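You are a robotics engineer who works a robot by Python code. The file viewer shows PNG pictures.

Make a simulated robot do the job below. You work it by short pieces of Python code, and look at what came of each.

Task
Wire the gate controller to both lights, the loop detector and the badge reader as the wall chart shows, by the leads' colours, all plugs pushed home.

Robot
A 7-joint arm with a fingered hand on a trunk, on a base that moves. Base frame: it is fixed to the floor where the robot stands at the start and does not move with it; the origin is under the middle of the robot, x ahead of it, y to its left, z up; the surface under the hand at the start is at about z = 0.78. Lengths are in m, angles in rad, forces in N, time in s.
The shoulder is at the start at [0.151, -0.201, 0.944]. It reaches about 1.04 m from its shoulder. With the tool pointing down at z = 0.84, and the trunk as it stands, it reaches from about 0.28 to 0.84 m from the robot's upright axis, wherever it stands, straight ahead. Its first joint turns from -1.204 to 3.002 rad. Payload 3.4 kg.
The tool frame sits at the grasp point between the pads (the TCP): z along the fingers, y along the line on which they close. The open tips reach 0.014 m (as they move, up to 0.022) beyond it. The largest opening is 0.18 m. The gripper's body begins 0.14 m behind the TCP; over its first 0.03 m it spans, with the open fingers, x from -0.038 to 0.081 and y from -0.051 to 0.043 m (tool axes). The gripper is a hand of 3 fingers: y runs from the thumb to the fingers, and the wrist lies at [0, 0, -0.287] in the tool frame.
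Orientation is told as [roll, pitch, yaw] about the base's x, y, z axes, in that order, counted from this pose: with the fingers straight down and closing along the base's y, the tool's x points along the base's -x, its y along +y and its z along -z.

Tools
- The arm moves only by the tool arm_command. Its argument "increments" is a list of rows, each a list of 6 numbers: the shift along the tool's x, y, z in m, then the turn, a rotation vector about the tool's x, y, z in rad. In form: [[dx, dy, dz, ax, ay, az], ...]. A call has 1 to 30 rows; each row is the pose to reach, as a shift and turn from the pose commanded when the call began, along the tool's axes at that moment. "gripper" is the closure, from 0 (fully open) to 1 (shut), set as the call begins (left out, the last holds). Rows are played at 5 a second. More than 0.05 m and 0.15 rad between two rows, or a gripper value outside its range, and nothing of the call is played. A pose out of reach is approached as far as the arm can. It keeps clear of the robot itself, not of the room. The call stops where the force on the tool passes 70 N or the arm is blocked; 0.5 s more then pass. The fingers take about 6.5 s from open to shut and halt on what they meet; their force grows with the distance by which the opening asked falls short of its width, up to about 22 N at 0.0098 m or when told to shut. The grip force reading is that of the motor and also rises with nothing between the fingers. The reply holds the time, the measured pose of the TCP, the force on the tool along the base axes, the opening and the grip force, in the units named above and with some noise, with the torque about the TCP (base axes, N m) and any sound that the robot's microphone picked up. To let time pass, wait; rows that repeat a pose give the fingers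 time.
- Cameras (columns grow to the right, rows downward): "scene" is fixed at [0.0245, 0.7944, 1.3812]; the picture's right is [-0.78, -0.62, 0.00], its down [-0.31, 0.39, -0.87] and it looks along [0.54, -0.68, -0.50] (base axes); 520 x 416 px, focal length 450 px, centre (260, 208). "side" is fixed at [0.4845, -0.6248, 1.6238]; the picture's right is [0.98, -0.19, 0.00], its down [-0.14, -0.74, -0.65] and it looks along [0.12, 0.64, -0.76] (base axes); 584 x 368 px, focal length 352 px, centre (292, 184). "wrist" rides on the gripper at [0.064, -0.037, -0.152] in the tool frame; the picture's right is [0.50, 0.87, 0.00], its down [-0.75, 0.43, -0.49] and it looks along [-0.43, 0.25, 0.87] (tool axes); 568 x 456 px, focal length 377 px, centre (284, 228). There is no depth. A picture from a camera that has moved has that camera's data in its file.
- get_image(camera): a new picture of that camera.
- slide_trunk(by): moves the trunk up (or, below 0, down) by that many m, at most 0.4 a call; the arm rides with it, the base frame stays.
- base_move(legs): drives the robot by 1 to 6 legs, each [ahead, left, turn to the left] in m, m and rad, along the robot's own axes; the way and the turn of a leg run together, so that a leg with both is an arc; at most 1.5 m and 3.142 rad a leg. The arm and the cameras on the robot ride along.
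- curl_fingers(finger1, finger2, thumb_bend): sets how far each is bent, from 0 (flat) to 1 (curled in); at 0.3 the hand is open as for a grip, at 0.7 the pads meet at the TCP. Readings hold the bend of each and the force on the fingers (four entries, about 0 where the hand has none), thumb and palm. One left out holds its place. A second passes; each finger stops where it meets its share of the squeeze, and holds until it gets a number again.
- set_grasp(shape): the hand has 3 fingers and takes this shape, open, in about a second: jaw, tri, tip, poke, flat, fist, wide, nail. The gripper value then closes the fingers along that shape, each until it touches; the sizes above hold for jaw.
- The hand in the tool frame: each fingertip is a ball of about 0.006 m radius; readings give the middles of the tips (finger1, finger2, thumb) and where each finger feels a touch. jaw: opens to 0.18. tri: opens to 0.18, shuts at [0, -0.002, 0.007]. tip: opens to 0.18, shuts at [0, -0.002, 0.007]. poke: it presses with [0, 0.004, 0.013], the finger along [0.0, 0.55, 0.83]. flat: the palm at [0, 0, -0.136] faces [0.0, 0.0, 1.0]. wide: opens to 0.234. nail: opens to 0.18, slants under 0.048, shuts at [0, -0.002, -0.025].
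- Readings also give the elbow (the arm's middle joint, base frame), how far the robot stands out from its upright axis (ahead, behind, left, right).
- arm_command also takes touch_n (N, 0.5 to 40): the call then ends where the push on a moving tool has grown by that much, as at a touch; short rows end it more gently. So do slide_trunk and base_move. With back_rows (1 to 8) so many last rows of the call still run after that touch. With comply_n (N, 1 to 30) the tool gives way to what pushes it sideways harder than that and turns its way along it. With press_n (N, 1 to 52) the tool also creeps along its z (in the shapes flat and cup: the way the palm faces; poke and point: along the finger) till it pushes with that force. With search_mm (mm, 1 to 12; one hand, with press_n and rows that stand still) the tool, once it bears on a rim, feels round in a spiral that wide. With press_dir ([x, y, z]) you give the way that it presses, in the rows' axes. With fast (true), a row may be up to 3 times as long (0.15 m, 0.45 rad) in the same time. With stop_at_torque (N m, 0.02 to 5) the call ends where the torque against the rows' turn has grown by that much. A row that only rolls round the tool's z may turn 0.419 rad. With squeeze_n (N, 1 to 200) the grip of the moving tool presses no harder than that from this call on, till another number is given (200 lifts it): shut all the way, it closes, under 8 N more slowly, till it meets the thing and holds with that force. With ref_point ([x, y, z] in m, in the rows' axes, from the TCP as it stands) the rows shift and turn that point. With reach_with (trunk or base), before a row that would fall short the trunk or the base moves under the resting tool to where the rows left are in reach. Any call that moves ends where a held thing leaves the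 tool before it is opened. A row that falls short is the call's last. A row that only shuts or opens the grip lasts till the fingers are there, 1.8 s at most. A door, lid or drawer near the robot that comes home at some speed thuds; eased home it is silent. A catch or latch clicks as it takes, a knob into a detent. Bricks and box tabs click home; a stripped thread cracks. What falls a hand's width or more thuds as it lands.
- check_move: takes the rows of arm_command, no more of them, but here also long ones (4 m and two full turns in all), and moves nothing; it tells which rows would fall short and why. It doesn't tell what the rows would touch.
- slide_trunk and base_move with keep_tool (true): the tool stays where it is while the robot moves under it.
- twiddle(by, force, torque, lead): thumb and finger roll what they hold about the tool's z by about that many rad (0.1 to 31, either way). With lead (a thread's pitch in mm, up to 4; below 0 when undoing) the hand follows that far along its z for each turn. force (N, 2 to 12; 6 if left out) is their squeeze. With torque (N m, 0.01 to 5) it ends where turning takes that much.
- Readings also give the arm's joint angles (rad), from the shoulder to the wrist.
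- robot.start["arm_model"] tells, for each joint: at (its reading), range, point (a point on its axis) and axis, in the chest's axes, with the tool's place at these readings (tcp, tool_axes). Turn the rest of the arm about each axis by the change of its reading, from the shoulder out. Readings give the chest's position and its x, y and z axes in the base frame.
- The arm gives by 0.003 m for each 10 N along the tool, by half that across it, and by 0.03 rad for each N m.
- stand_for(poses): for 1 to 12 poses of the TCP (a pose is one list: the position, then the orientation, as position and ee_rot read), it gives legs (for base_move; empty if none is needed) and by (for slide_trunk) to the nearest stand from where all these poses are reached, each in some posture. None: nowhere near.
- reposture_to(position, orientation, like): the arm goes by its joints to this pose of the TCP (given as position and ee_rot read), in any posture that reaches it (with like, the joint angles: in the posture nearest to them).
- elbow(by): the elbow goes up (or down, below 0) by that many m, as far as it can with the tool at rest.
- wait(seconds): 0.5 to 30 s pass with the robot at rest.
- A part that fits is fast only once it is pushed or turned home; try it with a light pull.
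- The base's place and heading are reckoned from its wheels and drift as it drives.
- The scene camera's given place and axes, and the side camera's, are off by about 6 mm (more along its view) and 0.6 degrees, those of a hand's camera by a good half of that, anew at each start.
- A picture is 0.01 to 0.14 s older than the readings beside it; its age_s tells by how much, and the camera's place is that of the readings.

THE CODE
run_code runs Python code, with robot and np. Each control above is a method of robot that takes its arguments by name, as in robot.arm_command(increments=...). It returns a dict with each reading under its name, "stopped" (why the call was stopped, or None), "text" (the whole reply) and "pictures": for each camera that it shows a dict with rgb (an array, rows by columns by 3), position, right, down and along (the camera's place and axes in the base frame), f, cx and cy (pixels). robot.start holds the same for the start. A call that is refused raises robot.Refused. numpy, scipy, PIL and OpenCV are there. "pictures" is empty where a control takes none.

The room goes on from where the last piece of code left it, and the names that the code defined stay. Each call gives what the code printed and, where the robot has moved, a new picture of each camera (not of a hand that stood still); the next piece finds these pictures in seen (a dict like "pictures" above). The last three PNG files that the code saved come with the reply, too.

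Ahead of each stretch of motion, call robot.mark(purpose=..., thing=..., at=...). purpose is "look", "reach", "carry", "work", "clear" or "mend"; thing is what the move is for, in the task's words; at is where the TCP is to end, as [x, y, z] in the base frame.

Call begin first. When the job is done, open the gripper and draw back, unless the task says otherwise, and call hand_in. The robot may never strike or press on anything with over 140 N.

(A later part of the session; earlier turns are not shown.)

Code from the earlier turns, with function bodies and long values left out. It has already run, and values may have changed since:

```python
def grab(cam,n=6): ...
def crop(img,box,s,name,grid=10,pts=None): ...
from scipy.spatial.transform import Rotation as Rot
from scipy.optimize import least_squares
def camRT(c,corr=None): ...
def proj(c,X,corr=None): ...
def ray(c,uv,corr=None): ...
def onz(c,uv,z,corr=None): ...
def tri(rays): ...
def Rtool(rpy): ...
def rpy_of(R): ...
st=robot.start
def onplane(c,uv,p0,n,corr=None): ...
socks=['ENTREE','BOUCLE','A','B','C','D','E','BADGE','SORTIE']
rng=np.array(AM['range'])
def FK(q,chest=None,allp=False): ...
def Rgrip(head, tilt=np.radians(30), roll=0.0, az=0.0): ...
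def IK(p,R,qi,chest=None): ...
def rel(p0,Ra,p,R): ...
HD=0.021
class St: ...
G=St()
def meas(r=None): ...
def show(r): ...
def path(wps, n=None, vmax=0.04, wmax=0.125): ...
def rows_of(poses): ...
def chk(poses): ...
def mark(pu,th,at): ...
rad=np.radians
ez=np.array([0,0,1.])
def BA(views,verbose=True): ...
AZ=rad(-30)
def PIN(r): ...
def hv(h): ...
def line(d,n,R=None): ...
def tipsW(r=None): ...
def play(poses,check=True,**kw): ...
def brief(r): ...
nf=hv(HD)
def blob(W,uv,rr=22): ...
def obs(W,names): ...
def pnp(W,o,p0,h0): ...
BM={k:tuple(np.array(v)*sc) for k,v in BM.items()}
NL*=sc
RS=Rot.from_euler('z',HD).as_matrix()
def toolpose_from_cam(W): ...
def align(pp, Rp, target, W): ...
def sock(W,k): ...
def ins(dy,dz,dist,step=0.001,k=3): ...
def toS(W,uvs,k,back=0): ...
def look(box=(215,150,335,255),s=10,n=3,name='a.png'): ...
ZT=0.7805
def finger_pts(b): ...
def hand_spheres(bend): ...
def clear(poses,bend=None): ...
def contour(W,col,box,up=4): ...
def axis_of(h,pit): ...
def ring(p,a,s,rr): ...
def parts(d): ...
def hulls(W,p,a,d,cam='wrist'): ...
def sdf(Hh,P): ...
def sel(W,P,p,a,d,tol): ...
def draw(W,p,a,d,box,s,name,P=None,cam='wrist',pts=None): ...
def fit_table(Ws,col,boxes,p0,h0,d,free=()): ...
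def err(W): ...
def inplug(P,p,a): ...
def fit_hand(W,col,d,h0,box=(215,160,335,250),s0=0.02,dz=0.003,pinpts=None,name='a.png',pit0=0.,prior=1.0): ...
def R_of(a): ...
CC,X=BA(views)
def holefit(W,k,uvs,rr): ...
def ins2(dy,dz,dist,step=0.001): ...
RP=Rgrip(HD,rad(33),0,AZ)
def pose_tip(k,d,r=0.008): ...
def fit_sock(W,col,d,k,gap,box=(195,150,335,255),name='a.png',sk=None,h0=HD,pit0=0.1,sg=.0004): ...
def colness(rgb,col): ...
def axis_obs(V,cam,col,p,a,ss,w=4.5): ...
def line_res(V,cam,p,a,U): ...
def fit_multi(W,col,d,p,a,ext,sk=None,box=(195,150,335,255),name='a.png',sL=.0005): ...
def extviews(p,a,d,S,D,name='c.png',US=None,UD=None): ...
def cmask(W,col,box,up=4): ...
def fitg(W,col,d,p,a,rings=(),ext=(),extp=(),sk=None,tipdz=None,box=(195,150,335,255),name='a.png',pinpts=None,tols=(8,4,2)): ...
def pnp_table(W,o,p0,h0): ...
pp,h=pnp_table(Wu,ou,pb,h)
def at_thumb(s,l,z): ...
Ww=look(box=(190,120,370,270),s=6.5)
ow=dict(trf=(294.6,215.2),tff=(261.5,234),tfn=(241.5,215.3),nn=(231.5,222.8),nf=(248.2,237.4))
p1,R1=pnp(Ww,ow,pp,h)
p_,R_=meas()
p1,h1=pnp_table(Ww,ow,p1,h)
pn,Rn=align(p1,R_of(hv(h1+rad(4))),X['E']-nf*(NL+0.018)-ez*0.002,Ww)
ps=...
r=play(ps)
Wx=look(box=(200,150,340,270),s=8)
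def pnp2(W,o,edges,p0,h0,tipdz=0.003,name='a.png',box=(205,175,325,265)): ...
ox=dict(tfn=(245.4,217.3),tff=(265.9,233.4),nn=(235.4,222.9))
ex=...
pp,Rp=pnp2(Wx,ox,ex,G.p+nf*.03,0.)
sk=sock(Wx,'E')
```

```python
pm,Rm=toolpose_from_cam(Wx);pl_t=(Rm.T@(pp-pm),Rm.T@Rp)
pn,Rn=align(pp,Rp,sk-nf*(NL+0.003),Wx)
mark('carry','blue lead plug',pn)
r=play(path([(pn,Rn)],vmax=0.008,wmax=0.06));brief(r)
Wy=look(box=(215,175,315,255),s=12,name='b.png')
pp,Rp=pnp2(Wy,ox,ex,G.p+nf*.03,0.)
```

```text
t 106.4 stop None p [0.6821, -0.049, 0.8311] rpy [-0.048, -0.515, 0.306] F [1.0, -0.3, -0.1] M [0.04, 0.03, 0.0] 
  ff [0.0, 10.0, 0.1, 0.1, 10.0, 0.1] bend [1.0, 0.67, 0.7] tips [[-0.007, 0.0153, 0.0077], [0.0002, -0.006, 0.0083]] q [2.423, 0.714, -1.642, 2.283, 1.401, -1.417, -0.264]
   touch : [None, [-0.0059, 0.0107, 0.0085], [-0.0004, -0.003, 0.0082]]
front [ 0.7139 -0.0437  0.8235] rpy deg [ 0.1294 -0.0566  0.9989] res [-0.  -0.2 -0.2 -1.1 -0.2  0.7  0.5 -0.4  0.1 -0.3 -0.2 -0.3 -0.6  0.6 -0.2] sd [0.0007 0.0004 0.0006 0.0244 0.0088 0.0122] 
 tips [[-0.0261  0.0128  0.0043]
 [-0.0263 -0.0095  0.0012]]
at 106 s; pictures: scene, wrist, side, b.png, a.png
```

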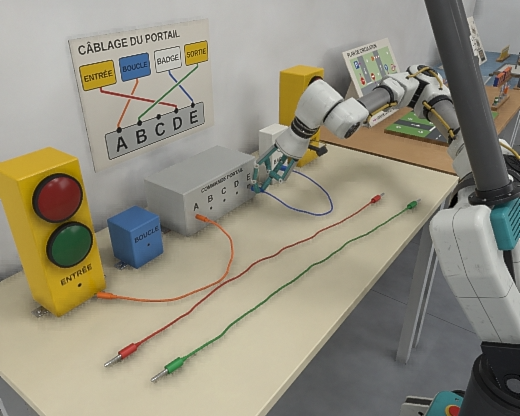

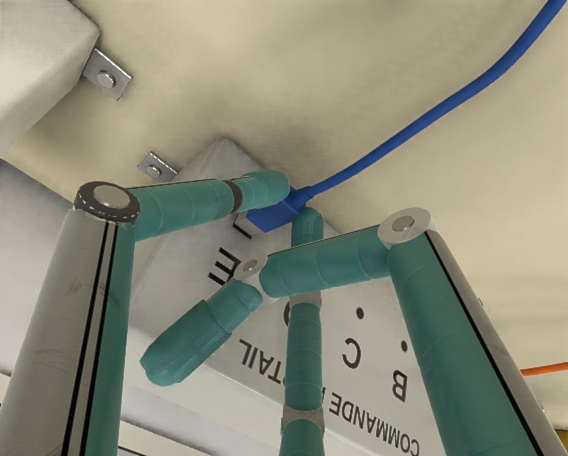

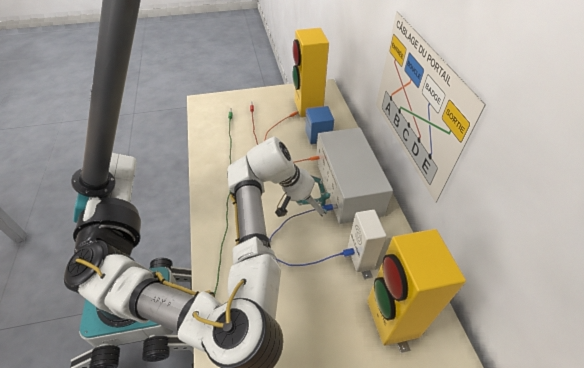

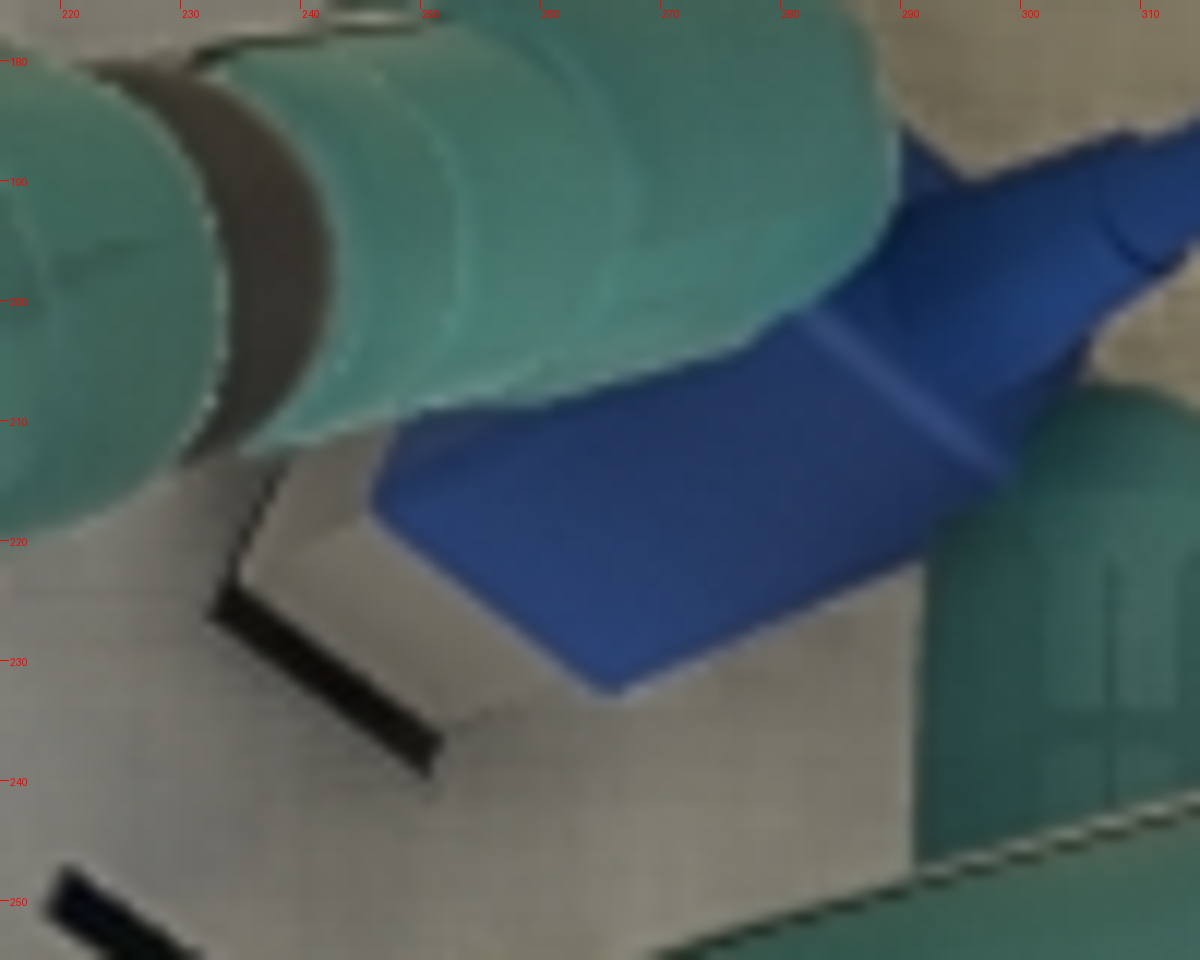

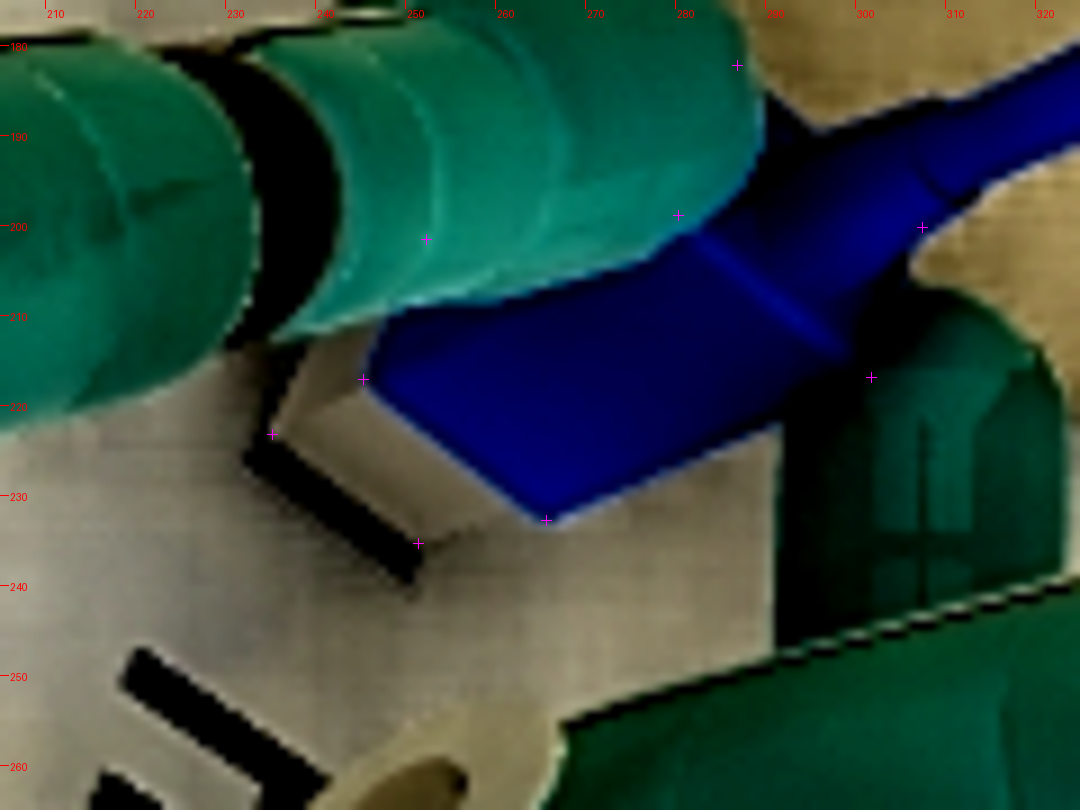

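```python
sc_=toS(Wy,[(232.1,226.4),(250.8,240.2)],'E');back=-((pp+Rp[:,0]*NL-X['E'])@nf)
nc=toS(Wy,[(235.1,223.2),(251.5,235.6)],'E',back);print(sc_,nc)
d=sc_.mean(0)-nc.mean(0)-np.array([0,0,.0008]);print(d)
assert np.abs(d[1:]).max()<0.002
mark('work','blue lead plug',G.p+nf*0.014)
r=play(ins2(d[1],d[2]+0.0002,0.0145),touch_n=8);brief(r);print((tipsW()-X['E'])@RS)
Wz=look(box=(215,165,335,255),s=10,name='b.png')
```

```text
[[ 0.     -0.0071  0.0055]
 [-0.      0.0061  0.0056]] [[-0.0019 -0.0071  0.004 ]
 [-0.0019  0.0045  0.0042]]
[0.0019 0.0008 0.0006]
t 110.3 stop stopped in row 16: the force on the tool changed by as much as was asked; the commanded pose now lies on the row's line, as far along as the tool got p [0.6908, -0.046, 0.8324] rpy [-0.047, -0.514, 0.304] F [-2.4, -1.2, 0.4] M [-0.01, -0.02, -0.01] 
  ff [0.1, 10.0, 0.0, 0.0, 10.9, 0.0] bend [1.0, 0.67, 0.7] tips [[-0.0054, 0.0155, 0.008], [0.0001, -0.0057, 0.0076]] q [2.414, 0.703, -1.639, 2.251, 1.398, -1.415, -0.283]
   touch : [None, [-0.0047, 0.0119, 0.0069], [-0.0009, -0.0013, 0.0085]]
   stopped in row 16 : the force on the tool changed by as much as was asked; the commanded pose now lies on the row's line, as far along as the tool got
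[[-0.0325 -0.0214  0.0894]
 [-0.0324  0.014   0.004 ]
 [-0.0317 -0.0078  0.0025]]
at 110 s; pictures: scene, wrist, side, b.png
```

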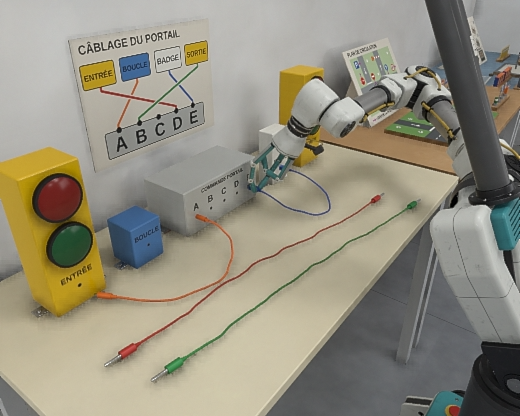

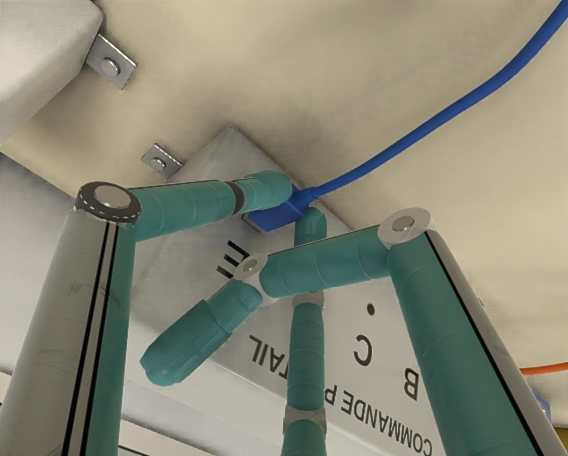

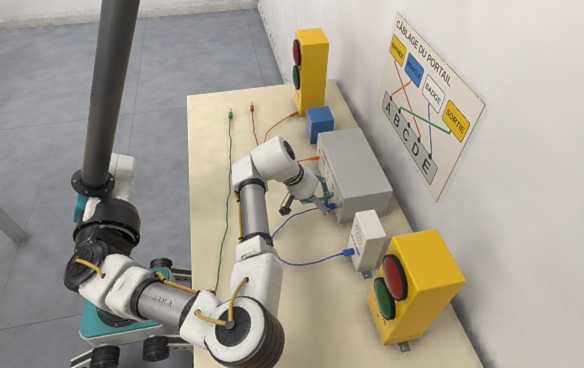

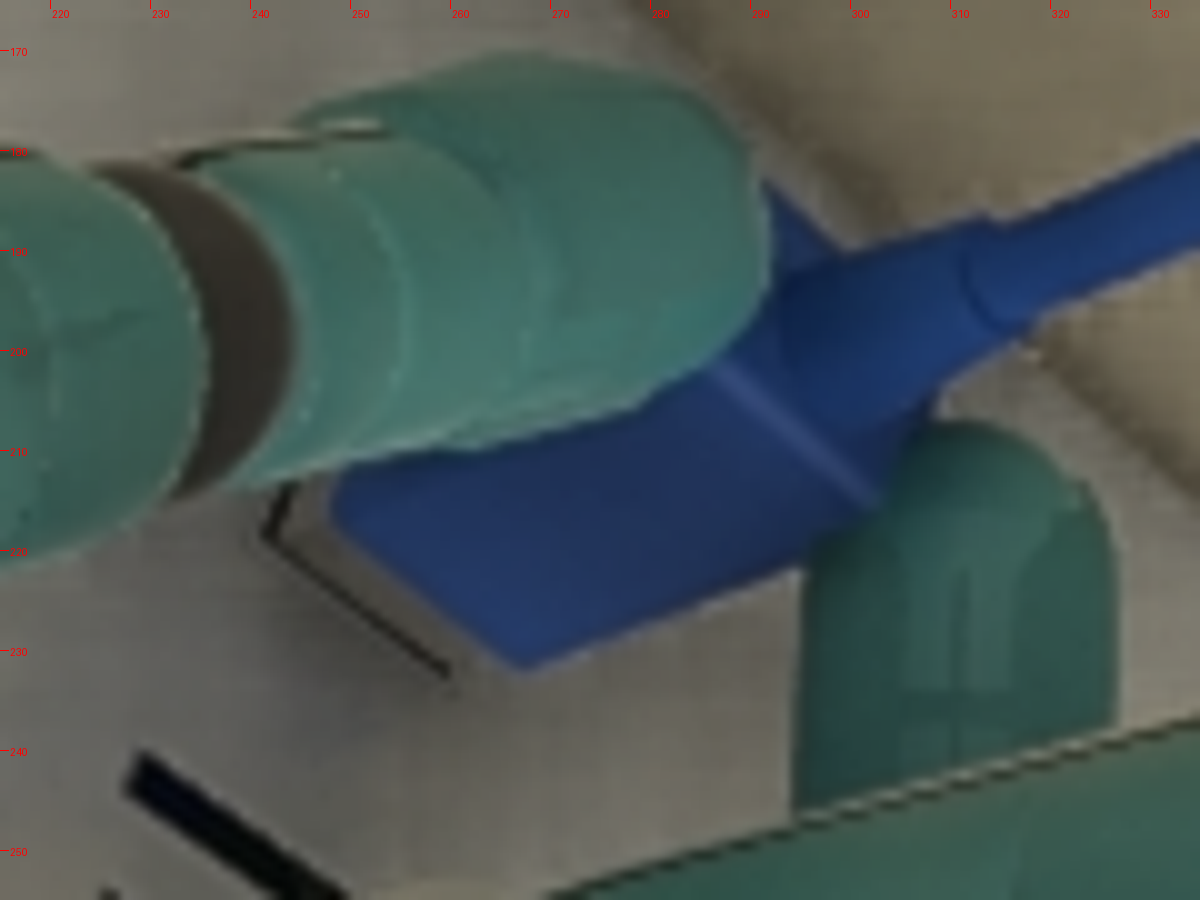

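```python
r=play(ins(-0.001,0.0003,0.0125,k=5),touch_n=14);brief(r);print((tipsW()-X['E'])@RS)
Wz=look(box=(215,155,345,255),s=9,name='b.png')
```

```text
t 113.1 stop None p [0.6984, -0.0489, 0.8334] rpy [-0.047, -0.51, 0.307] F [-11.9, -2.8, 1.4] M [0.0, 0.05, 0.02] 
  ff [0.0, 11.1, 0.0, 0.0, 13.8, 0.1] bend [1.0, 0.69, 0.7] tips [[-0.0021, 0.0181, 0.0058], [0.0005, -0.0047, 0.0065]] q [2.407, 0.698, -1.637, 2.22, 1.403, -1.412, -0.311]
   touch : [None, [0.0003, 0.0139, 0.006], [-0.0006, -0.0016, 0.0069]]
[[-0.0246 -0.0244  0.0904]
 [-0.0294  0.0124  0.0052]
 [-0.0253 -0.0101  0.0042]]
at 113 s; pictures: scene, wrist, side, b.png
```

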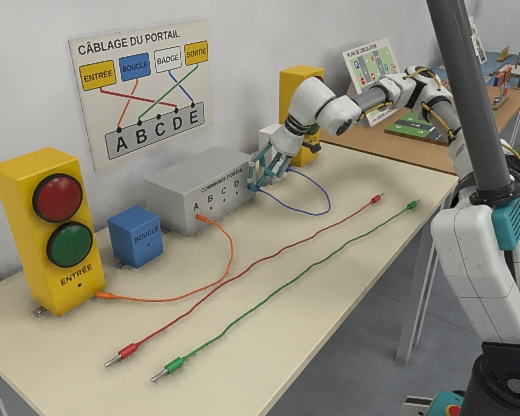

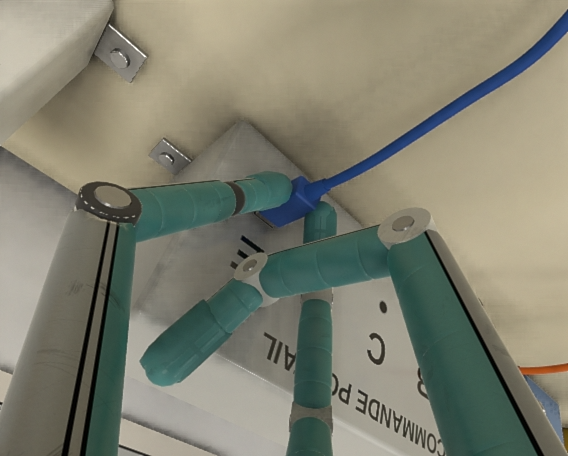

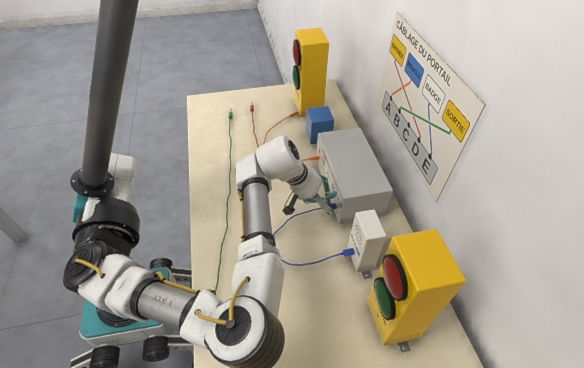

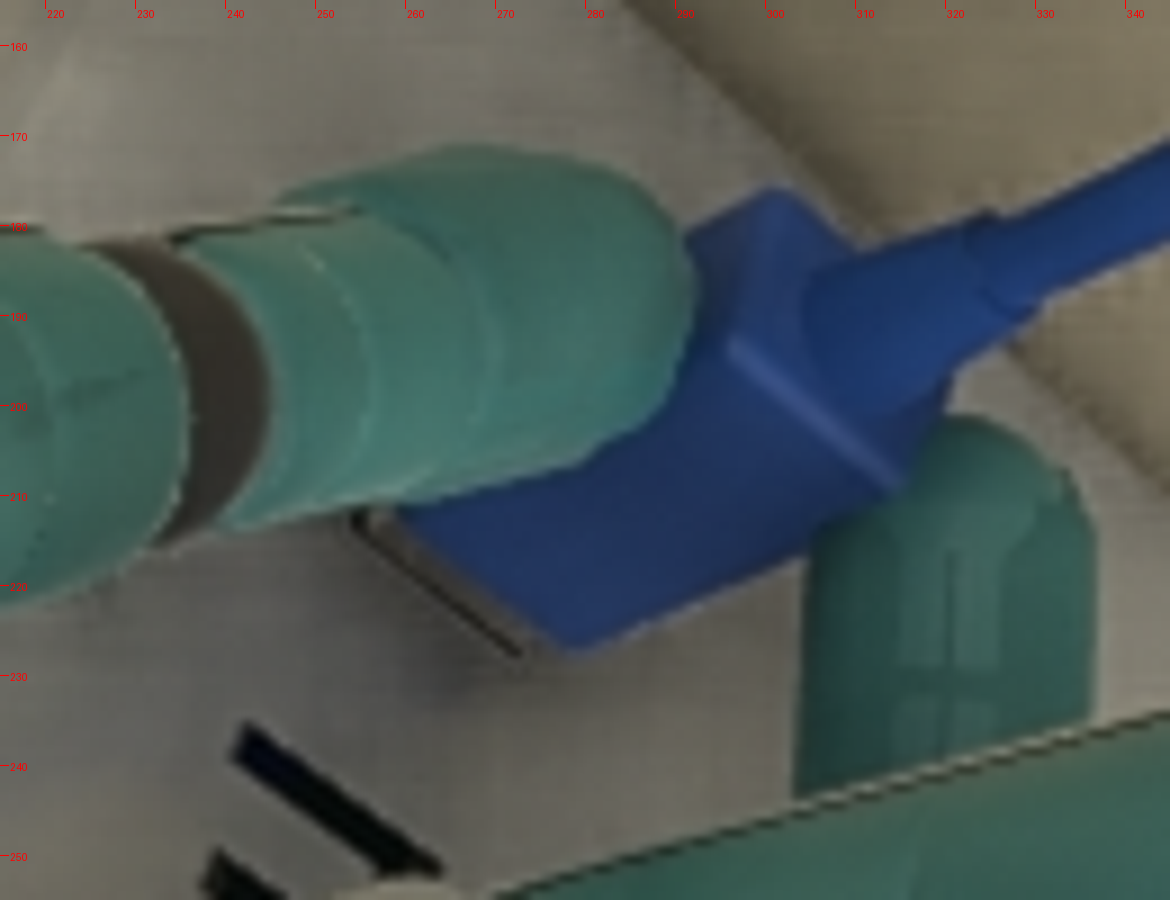

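```python
r=play(ins(0,0,-0.005,step=0.0025))
r=robot.curl_fingers(finger2=0.645,thumb_bend=0.645);G.last=r;brief(r);print((tipsW()-X['E'])@RS)
Wz=look(box=(215,155,345,255),s=9,name='b.png');e=err(Wz);print(e)
pn=pose_tip('E',[-0.0425,0,0.0008],0.008)+np.clip(e,-.003,.003)
mark('work','blue lead plug',pn)
r=play(path([(pn,RP)],vmax=0.007,wmax=0.07));brief(r);print((tipsW()-X['E'])@RS)
Wz=look(box=(195,150,335,255),s=8,name='a.png')
```

```text
t 115.2 stop None p [0.6975, -0.0469, 0.8328] rpy [-0.046, -0.514, 0.306] F [0.6, 0.8, 2.2] M [0.04, -0.04, 0.05] 
  ff [0.0, 1.4, 0.0, 0.1, 0.1, 0.1] bend [1.0, 0.64, 0.64] tips [[-0.0189, 0.0086, 0.008], [0.0002, -0.021, 0.0072]] q [2.407, 0.7, -1.635, 2.231, 1.396, -1.414, -0.302]
   mean force : [-1.24, -0.18, 0.43]
   touch : [None, [-0.0183, 0.0069, 0.0138], None]
[[-0.0257 -0.0225  0.0898]
 [-0.0127  0.0096  0.0113]
 [-0.0214 -0.0237  0.0038]]
[0.0005 0.0001 0.0013]
t 117.4 stop None p [0.6773, -0.0439, 0.8283] rpy [-0.312, -0.488, 0.623] F [-1.6, -0.5, -0.8] M [0.03, 0.0, 0.03] 
  ff [0.0, 0.0, 0.1, 0.0, 0.0, 0.0] bend [1.0, 0.64, 0.64] tips [[-0.0172, 0.0102, 0.0076], [0.0002, -0.021, 0.0072]] q [2.438, 0.644, -1.684, 2.316, 1.323, -1.497, -0.426]
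[[-0.0504 -0.0005  0.0875]
 [-0.0379  0.0168  0.0038]
 [-0.0377 -0.0189  0.0044]]
at 117 s; pictures: scene, wrist, side, b.png, a.png
```

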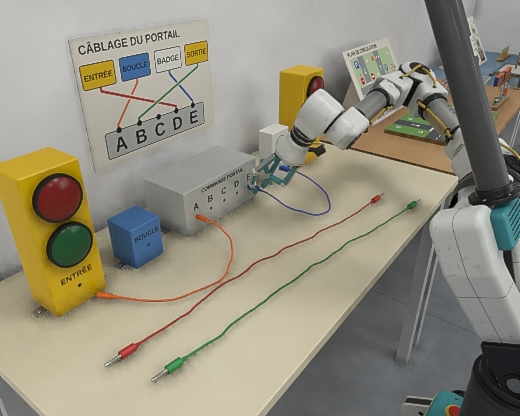

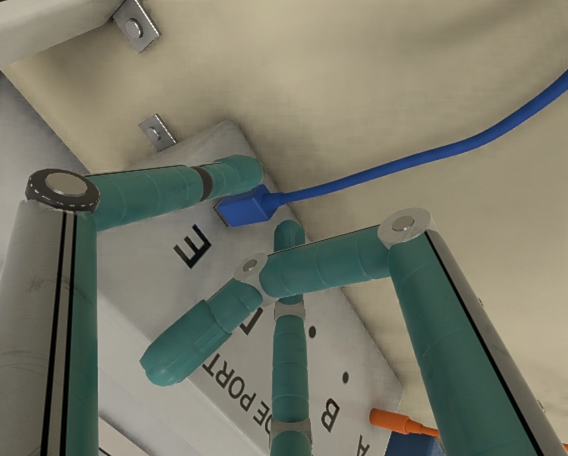

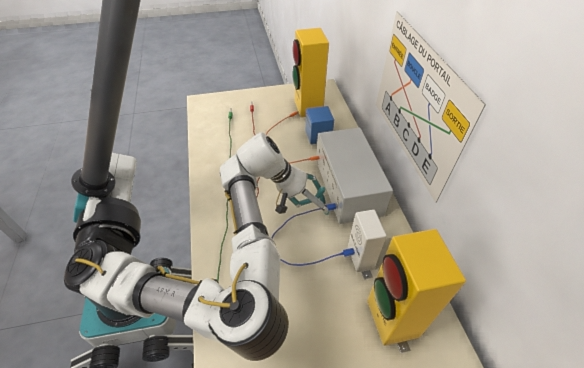

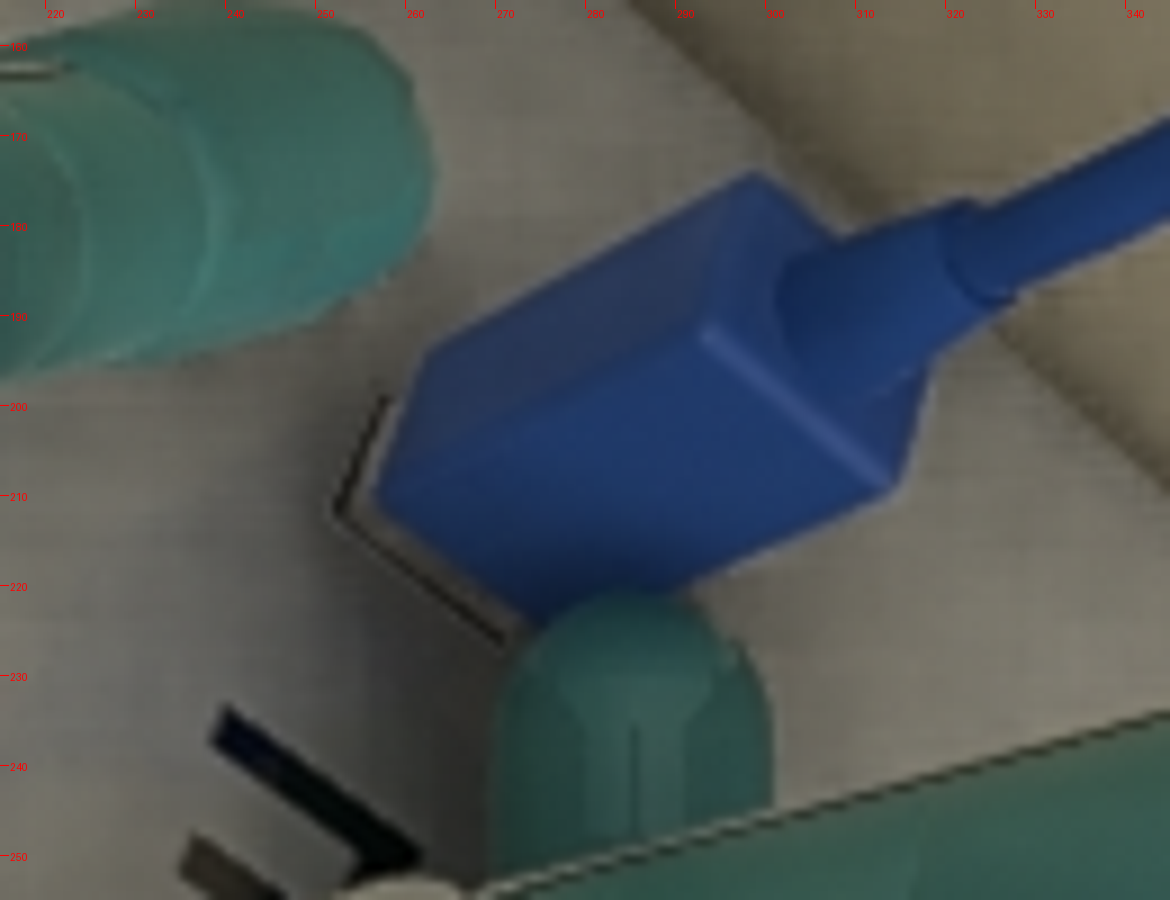

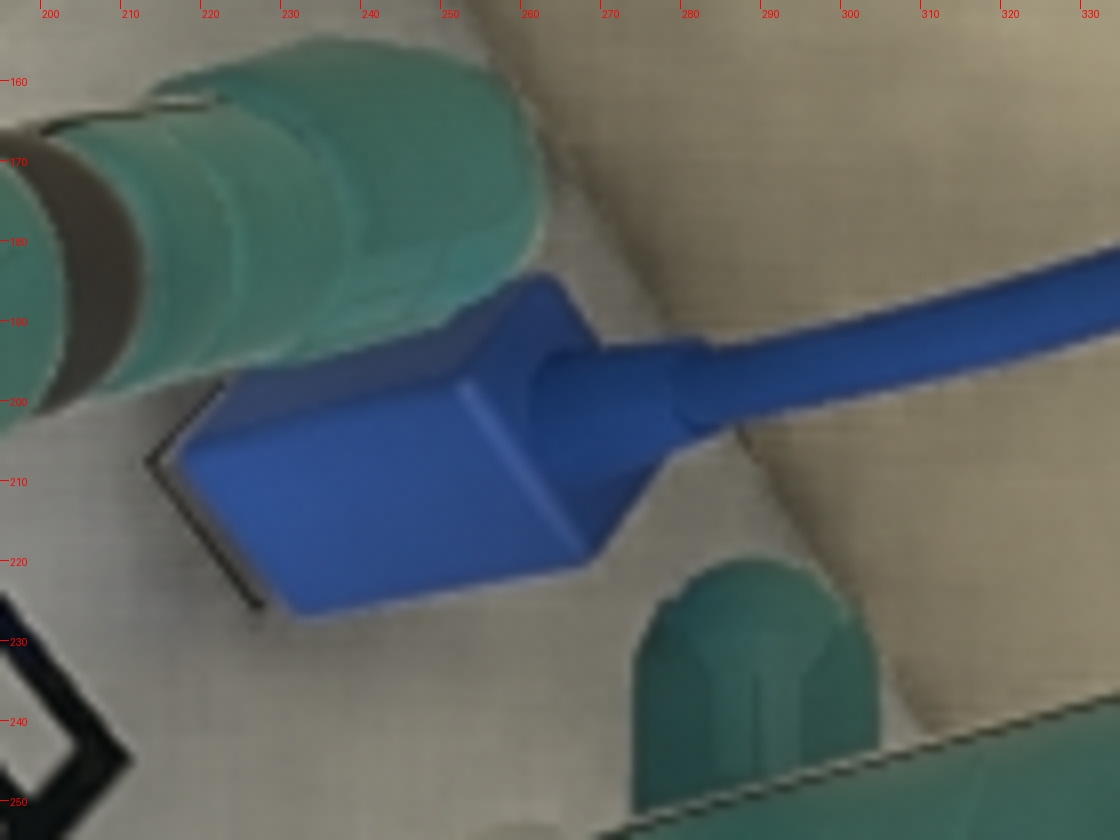

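```python
r=robot.curl_fingers(finger2=0.695,thumb_bend=0.69);G.last=r;brief(r);print((tipsW()-X['E'])@RS)
mark('work','blue lead plug',G.p+nf*0.011)
r=play(ins(0.0005,0.0008,0.018,step=0.0012,k=4),touch_n=22);brief(r);print((tipsW()-X['E'])@RS)
Wz=look(box=(195,150,335,255),s=8,name='a.png')
```

```text
t 118.7 stop None p [0.6778, -0.044, 0.8285] rpy [-0.312, -0.488, 0.623] F [1.7, -1.0, -0.7] M [-0.01, 0.0, 0.01] 
  ff [0.1, 2.8, 0.0, 0.0, 2.7, 0.1] bend [1.0, 0.69, 0.69] tips [[-0.0075, 0.0046, 0.0079], [0.0001, -0.0092, 0.0069]] q [2.438, 0.644, -1.682, 2.314, 1.323, -1.497, -0.428]
   mean force : [0.41, 0.4, 0.13]
   touch : [None, [-0.006, 0.0014, 0.0087], [-0.0027, -0.0047, 0.0079]]
[[-0.05   -0.0006  0.0877]
 [-0.042   0.007   0.0007]
 [-0.0422 -0.0088  0.0017]]
t 122.5 stop stopped in row 15: the force on the tool changed by as much as was asked; the commanded pose now lies on the row's line, as far along as the tool got p [0.6854, -0.0412, 0.8281] rpy [-0.31, -0.477, 0.626] F [-13.0, 3.1, 0.6] M [0.01, 0.0, -0.05] 
  ff [0.1, 6.8, 0.0, 0.1, 10.1, 0.1] bend [1.0, 0.7, 0.69] tips [[-0.0071, 0.002, 0.007], [0.0001, -0.0122, 0.0081]] q [2.435, 0.632, -1.691, 2.285, 1.33, -1.491, -0.452]
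   touch : [None, [-0.0081, -0.0013, 0.0105], [-0.0039, -0.0132, 0.0107]]
   heard : snap
   stopped in row 15 : the force on the tool changed by as much as was asked; the commanded pose now lies on the row's line, as far along as the tool got
[[-0.0415  0.0025  0.0873]
 [-0.034   0.0072  0.0014]
 [-0.0327 -0.0087  0.001 ]]
at 122 s; pictures: scene, wrist, side, a.png
```

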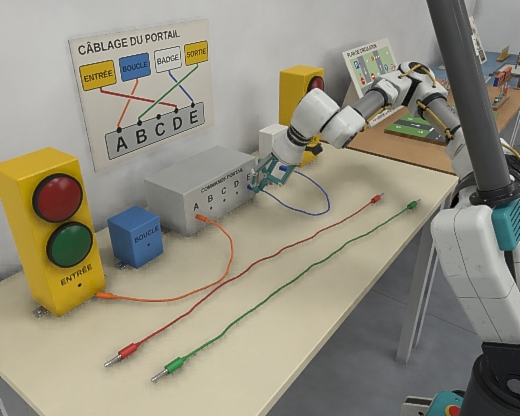

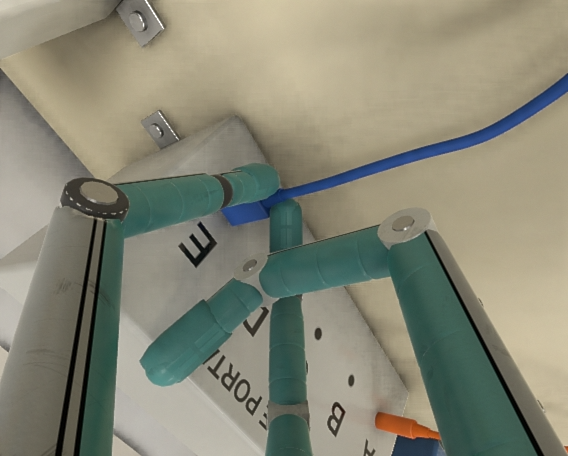

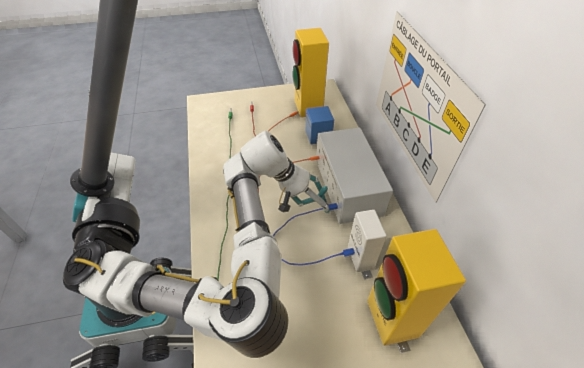

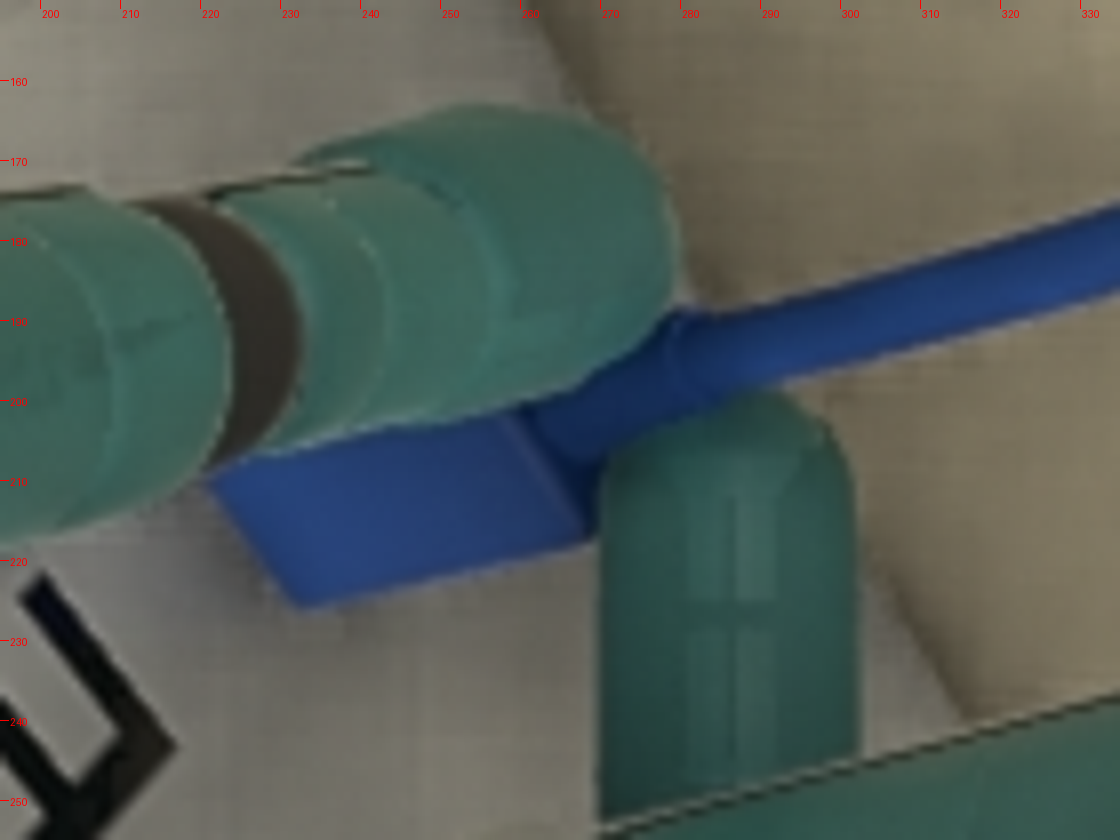

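```python
r=play(ins(0,0,-0.009,step=0.0022));brief(r)
mark('clear','blue lead plug',G.p)
r=robot.curl_fingers(finger2=0.635,thumb_bend=0.635);G.last=r;brief(r);G.p=meas()[0]
Wz=look(box=(195,150,335,255),s=8,name='a.png')
S=grab('scene',3);D=grab('side',3)
f_=onz(S,(97.5,294.6),ZT+.0056,CC['scene']);b_=onz(S,(116,296.3),ZT+.0056,CC['scene']);ho=np.arctan2(*(f_-b_)[1::-1]);print(f_,b_,np.degrees(ho))
print('table edge',[onz(D,uv,ZT,CC['side']) for uv in [(187.5,95),(190,230),(194,367),(335,79)]])
def P6(p,R): return [float(x) for x in np.r_[p,rpy_of(R)]]
T=rad(27)
poses=[P6(f_-hv(ho)*.04,Rgrip(ho,T,0,AZ)),P6(X['BOUCLE']-nf*.04,Rgrip(HD,T,0,AZ)),P6([.54,.48,.79],Rgrip(rad(84),T,0,AZ)),P6(X['ENTREE']-nf*.04,Rgrip(HD,T,0,AZ)),P6(X['ENTREE']-nf*.05+ez*.06,Rgrip(HD-.2,T,0,AZ)),P6([.47,-.13,.79],Rgrip(rad(-98),T,0,AZ)),P6(X['D']-nf*.09,Rgrip(HD,T,0,AZ)),P6([.36,-.255,.79],Rgrip(rad(-98),T,0,AZ)),P6(X['SORTIE']-nf*.04,Rgrip(HD,T,0,AZ)),P6(X['B']-nf*.09,Rgrip(HD,T,0,AZ)),P6([.44,.2,.79],Rgrip(rad(95),T,0,AZ))]
for sub in (poses[:2],poses[:5],poses[:7],poses):
    print(robot.stand_for(poses=sub)['text'])
qc=np.array(r['joint angles'])
for by in (0.15,0.22,0.28):
    ch=(np.array(st['chest position'])+[0,by,0],np.array(st['chest axes']).T);print(by)
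    for P_ in poses:
        q,e_=IK(np.array(P_[:3]),Rtool(P_[3:]),qc,ch);print('  ',q.round(2),round(e_,4))
```

```text
t 123.9 stop None p [0.6794, -0.0428, 0.8283] rpy [-0.314, -0.486, 0.623] F [-1.3, 1.2, 0.6] M [-0.02, 0.01, -0.02] 
  ff [0.1, 0.9, 0.0, 0.0, 0.3, 0.0] bend [1.0, 0.69, 0.68] tips [[-0.0084, 0.0044, 0.0068], [0.0, -0.0108, 0.006]] q [2.436, 0.639, -1.686, 2.311, 1.319, -1.497, -0.428]
   touch : [None, [-0.0069, -0.0005, 0.0069], [-0.0035, -0.0059, 0.0069]]
t 125.0 stop None p [0.6798, -0.0433, 0.8288] rpy [-0.314, -0.486, 0.623] F [0.1, -0.2, 0.5] M [0.0, -0.01, -0.04] 
  ff [0.0, 0.1, 0.0, 0.1, 0.0, 0.0] bend [1.0, 0.63, 0.63] tips [[-0.0203, 0.0116, 0.0072], [-0.0007, -0.0223, 0.0079]] q [2.436, 0.641, -1.686, 2.309, 1.319, -1.497, -0.428]
   mean force : [-0.06, 0.37, -0.55]
[0.7092 0.452  0.7861] [0.676  0.4323 0.7861] 30.663527797716302
table edge [array([0.2935, 0.6503, 0.7805]), array([ 0.3034, -0.0178,  0.7805]), array([ 0.312 , -0.3832,  0.7805]), array([0.916 , 0.6544, 0.7805])]
legs: [[0.075, 0.075, 0.0]]
by: 0.0
legs: [[0.075, 0.225, 0.0]]
by: 0.0
legs: [[0.075, 0.225, 0.0]]
by: 0.0
legs: [[0.075, 0.225, 0.0]]
by: 0.0
0.15
   [ 2.3  -0.04 -1.64  1.69  1.38 -1.3  -0.83] 0.0
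   [ 2.4   0.11 -1.63  1.86  1.45 -1.52 -0.36] 0.0
   [ 2.19 -0.01 -1.47  1.83  1.56 -1.19 -1.68] 0.0
   [ 2.38 -0.35 -1.61  1.31  1.46 -1.53 -0.45] 0.0
   [ 2.5  -0.4  -1.57  1.2   1.57 -1.63 -0.33] 0.01
   [ 2.78  0.91 -1.98  2.5   2.01 -1.82  1.07] 0.0
   [ 2.46  0.94 -1.66  2.43  1.46 -1.5  -0.62] 0.0
   [ 2.97  1.27 -2.2   2.51  1.97 -2.01  0.81] 0.0782
   [ 2.44  1.47 -1.68  1.91  1.52 -1.41 -1.67] 0.0
   [ 2.45  0.66 -1.65  2.36  1.46 -1.51 -0.41] 0.0
   [ 2.97  0.61 -2.07  2.51  2.24 -0.62 -2.25] 0.0044
0.22
   [ 2.3   0.14 -1.65  1.88  1.37 -1.29 -0.83] 0.0
   [ 2.41  0.29 -1.64  2.02  1.44 -1.51 -0.38] 0.0
   [ 2.19  0.18 -1.46  2.01  1.58 -1.19 -1.68] 0.0
   [ 2.39 -0.15 -1.62  1.58  1.46 -1.53 -0.38] 0.0
   [ 2.48 -0.23 -1.55  1.43  1.56 -1.67 -0.27] 0.0
   [ 2.76  1.14 -2.    2.51  1.88 -1.95  0.9 ] 0.0013
   [ 2.46  1.13 -1.67  2.44  1.46 -1.49 -0.8 ] 0.0
   [ 2.97  1.37 -2.36  2.51  1.72 -2.01  0.7 ] 0.1001
   [ 2.44  1.49 -1.67  1.74  1.55 -1.41 -1.86] 0.0
   [ 2.46  0.86 -1.66  2.42  1.46 -1.5  -0.55] 0.0
   [ 2.97  0.83 -2.11  2.51  2.31 -0.81 -2.44] 0.0162
0.28
   [ 2.31  0.29 -1.65  2.01  1.36 -1.29 -0.85] 0.0
   [ 2.41  0.45 -1.65  2.13  1.44 -1.5  -0.43] 0.0
   [ 2.18  0.33 -1.45  2.14  1.61 -1.19 -1.71] 0.0
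   [ 2.4   0.01 -1.63  1.76  1.45 -1.53 -0.35] 0.0
   [ 2.49 -0.06 -1.56  1.64  1.58 -1.66 -0.23] 0.0
   [ 2.87  1.29 -2.14  2.5   1.75 -2.01  0.72] 0.0
   [ 2.47  1.28 -1.67  2.42  1.47 -1.48 -0.97] 0.0
   [ 1.69  1.88 -0.94  2.51  1.59 -2.01  0.23] 0.0247
   [ 2.43  1.47 -1.66  1.56  1.58 -1.41 -2.03] 0.0
   [ 2.46  1.03 -1.67  2.45  1.46 -1.49 -0.69] 0.0
   [ 2.97  1.05 -2.12  2.51  2.3  -1.   -2.56] 0.0193
at 125 s; pictures: scene, wrist, side, a.png
```

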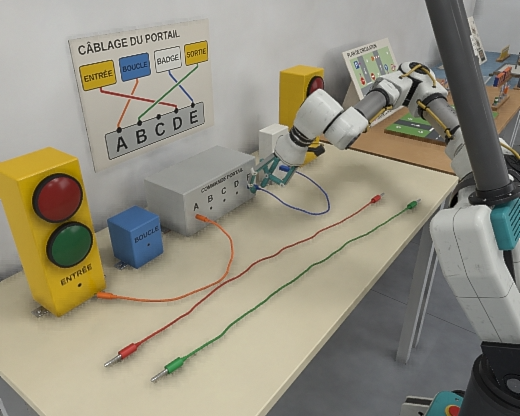

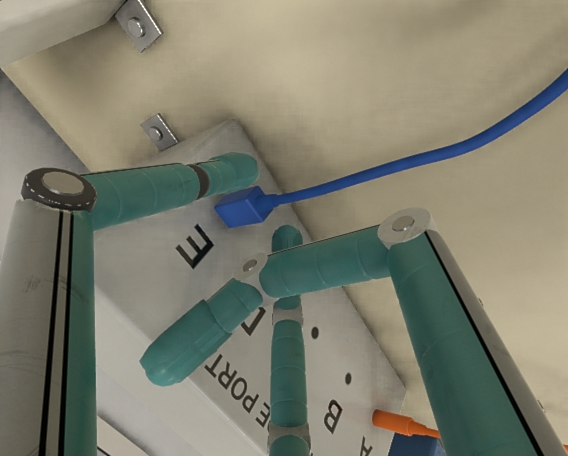

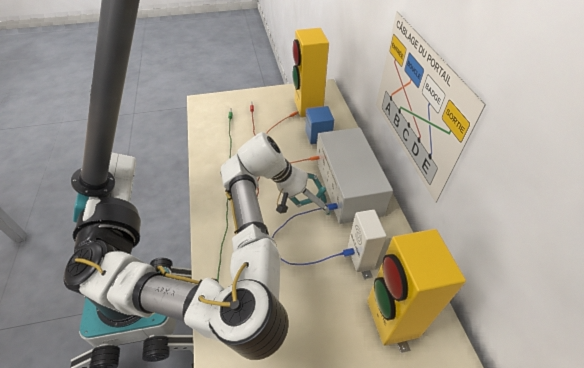

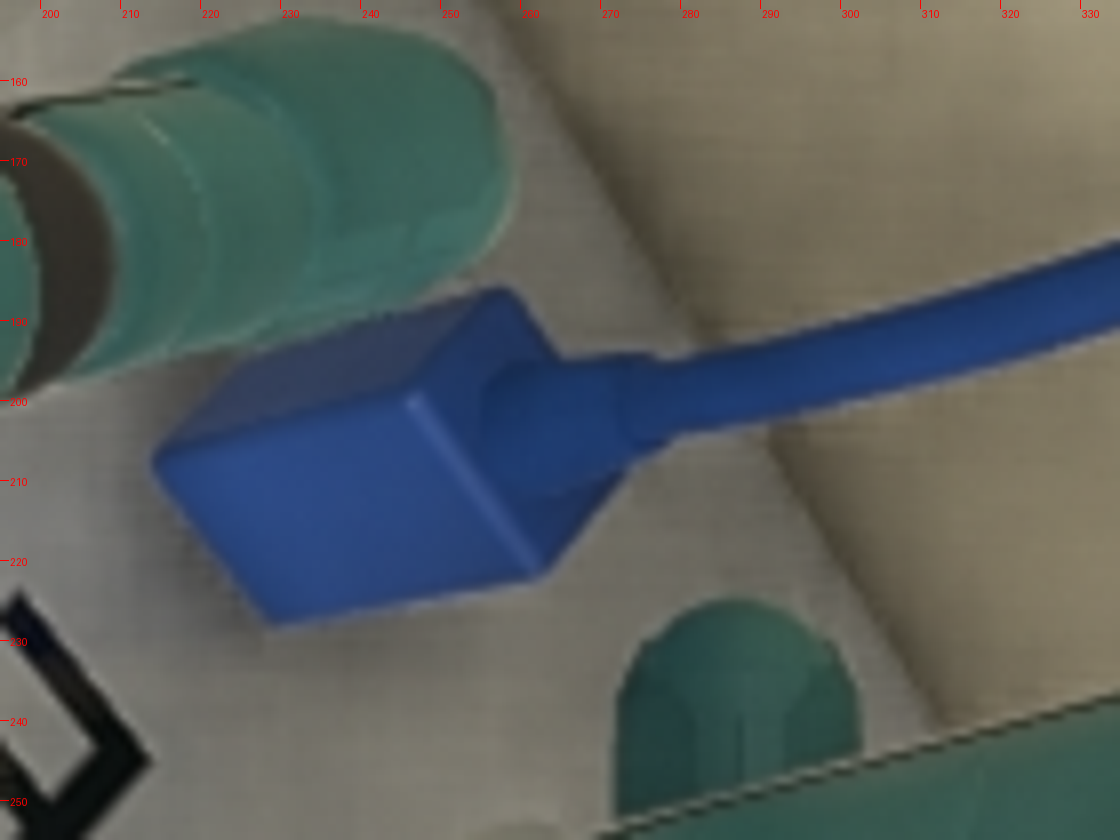

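```python
import time;t0=time.time()
def IKm(p,R,qi,chest):
    mid=rng.mean(1);hw=(rng[:,1]-rng[:,0])/2
    def f(q):
        P,RR=FK(q,chest);return np.r_[(P-p),0.3*Rot.from_matrix(RR@R.T).as_rotvec(),0.002*(q-qi),0.02*np.maximum(0,np.abs(q-mid)-hw+0.2)]
    s=least_squares(f,np.clip(qi,rng[:,0]+1e-3,rng[:,1]-1e-3),bounds=(rng[:,0],rng[:,1]),max_nfev=30);return s.x,np.linalg.norm(s.fun[:6])
for bx,by in [(0,.2),(-.04,.22),(-.08,.22),(-.08,.28),(-.12,.26),(-.05,.3),(-.1,.32)]:
    ch=(np.array(st['chest position'])+[bx,by,0],np.array(st['chest axes']).T);out=[]
    for P_ in poses:
        q,e_=IKm(np.array(P_[:3]),Rtool(P_[3:]),qc,ch);m=np.minimum(q-rng[:,0],rng[:,1]-q);out.append(f"{m.min():.2f}/{m.argmin()+1}"+('!%.3f'%e_ if e_>.001 else ''))
    print(bx,by,out)
print(time.time()-t0)
print(onz(D,(20,240),0,CC['side']))
```

```text
0 0.2 ['0.49/2', '0.49/6', '0.53/2', '0.20/2', '0.11/2', '0.00/4!0.001', '0.07/4', '0.00/1!0.092', '0.53/1', '0.11/4', '0.00/1!0.014']
-0.04 0.22 ['0.52/2', '0.52/6', '0.57/2', '0.23/2', '0.15/2', '0.11/4', '0.19/4', '0.00/1!0.071', '0.56/1', '0.21/4', '0.02/4']
-0.08 0.22 ['0.50/2', '0.54/6', '0.55/2', '0.20/2', '0.11/2', '0.17/6', '0.31/4', '0.00/1!0.043', '0.60/1', '0.33/4', '0.13/4']
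-0.08 0.28 ['0.65/2', '0.56/6', '0.61/4', '0.37/2', '0.29/2', '0.12/6', '0.33/4', '0.00/1!0.062', '0.63/1', '0.31/4', '0.13/4']
-0.12 0.26 ['0.56/2', '0.58/6', '0.62/2', '0.27/2', '0.18/2', '0.19/6', '0.45/4', '0.00/1!0.026', '0.66/1', '0.44/4', '0.25/4']
-0.05 0.3 ['0.62/4', '0.50/4', '0.48/4', '0.44/2', '0.37/2', '0.05/6', '0.25/4', '0.05/4', '0.60/1', '0.21/4', '0.05/4']
-0.1 0.32 ['0.70/1', '0.58/6', '0.60/4', '0.46/2', '0.38/2', '0.13/6', '0.42/4', '0.16/6', '0.64/6', '0.37/4', '0.20/4']
3.2479124069213867
[-0.7556  0.6429  0.    ]
at 125 s; pictures: none, as the robot has not moved
```

```python
R=Rgrip(rad(12),rad(30),0,AZ);p=np.array([0.665,-0.01,0.895])
ps=path([(G.p+np.array([-0.012,0,0.03]),G.R),(p,R)],vmax=0.02);print(clear(ps))
mark('clear','blue lead plug',p)
r=play(ps);brief(r)
Wa=grab('wrist',3);Wa['r']=r
mark('reach','orange lead plug',p+[-0.11,0.31,0])
r=robot.base_move(legs=[[-0.11,0.31,0.0]]);G.last=r;show(r)
G.p,G.R=meas()
Wb=grab('wrist',4);Wb['r']=r
crop(Wb,(0,0,568,456),2,'a.png',grid=50,pts=proj(Wb,np.array([X[k] for k in socks]),CC['wrist']))
```

```text
{'ctl': (0.0275, 0, 62)}
t 127.1 stop None p [0.6668, -0.0095, 0.8963] rpy [-0.281, -0.447, 0.793] F [0.3, -0.2, -1.1] M [0.01, -0.01, 0.0] 
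  ff [0.0, 0.0, 0.0, 0.0, 0.1, 0.0] bend [1.0, 0.63, 0.63] tips [[-0.0203, 0.0116, 0.0072], [-0.0007, -0.0223, 0.0079]] q [2.539, 0.606, -1.555, 2.211, 1.56, -1.485, -0.67]
stopped: None
t: 129.8
position: [0.5534, 0.3012, 0.8959]
ee_rot: [-0.281, -0.446, 0.789]
wrist_force: [-0.3, 0.6, -0.3]
moment: [-0.02, -0.02, 0.01]
gripper_width: 0.0714
grasp_force: 0.1
shape: fingers
bend: [1.0, 0.63, 0.63]
finger forces: [0.0, 0.0, 0.0, 0.0, 0.0, 0.0]
fingertips: [[-0.0387, -0.0222, -0.0696], [-0.0203, 0.0116, 0.0072], [-0.0007, -0.0223, 0.0079]]
joint angles: [2.538, 0.607, -1.555, 2.21, 1.559, -1.485, -0.67]
elbow: [0.3317, -0.0815, 1.0992]
trunk travel left (down, up): [-0.055, 0.487]
robot x, y, heading: [-0.1153, 0.315, 0.002]
stands out: [0.693, 0.259, 0.251, 0.463]
chest position: [0.0263, 0.31, 0.9473]
chest axes: [[0.8901, -0.0008, -0.4558], [0.0026, 1.0, 0.0032], [0.4558, -0.004, 0.8901]]
at 130 s; pictures: scene, wrist, side, a.png
```

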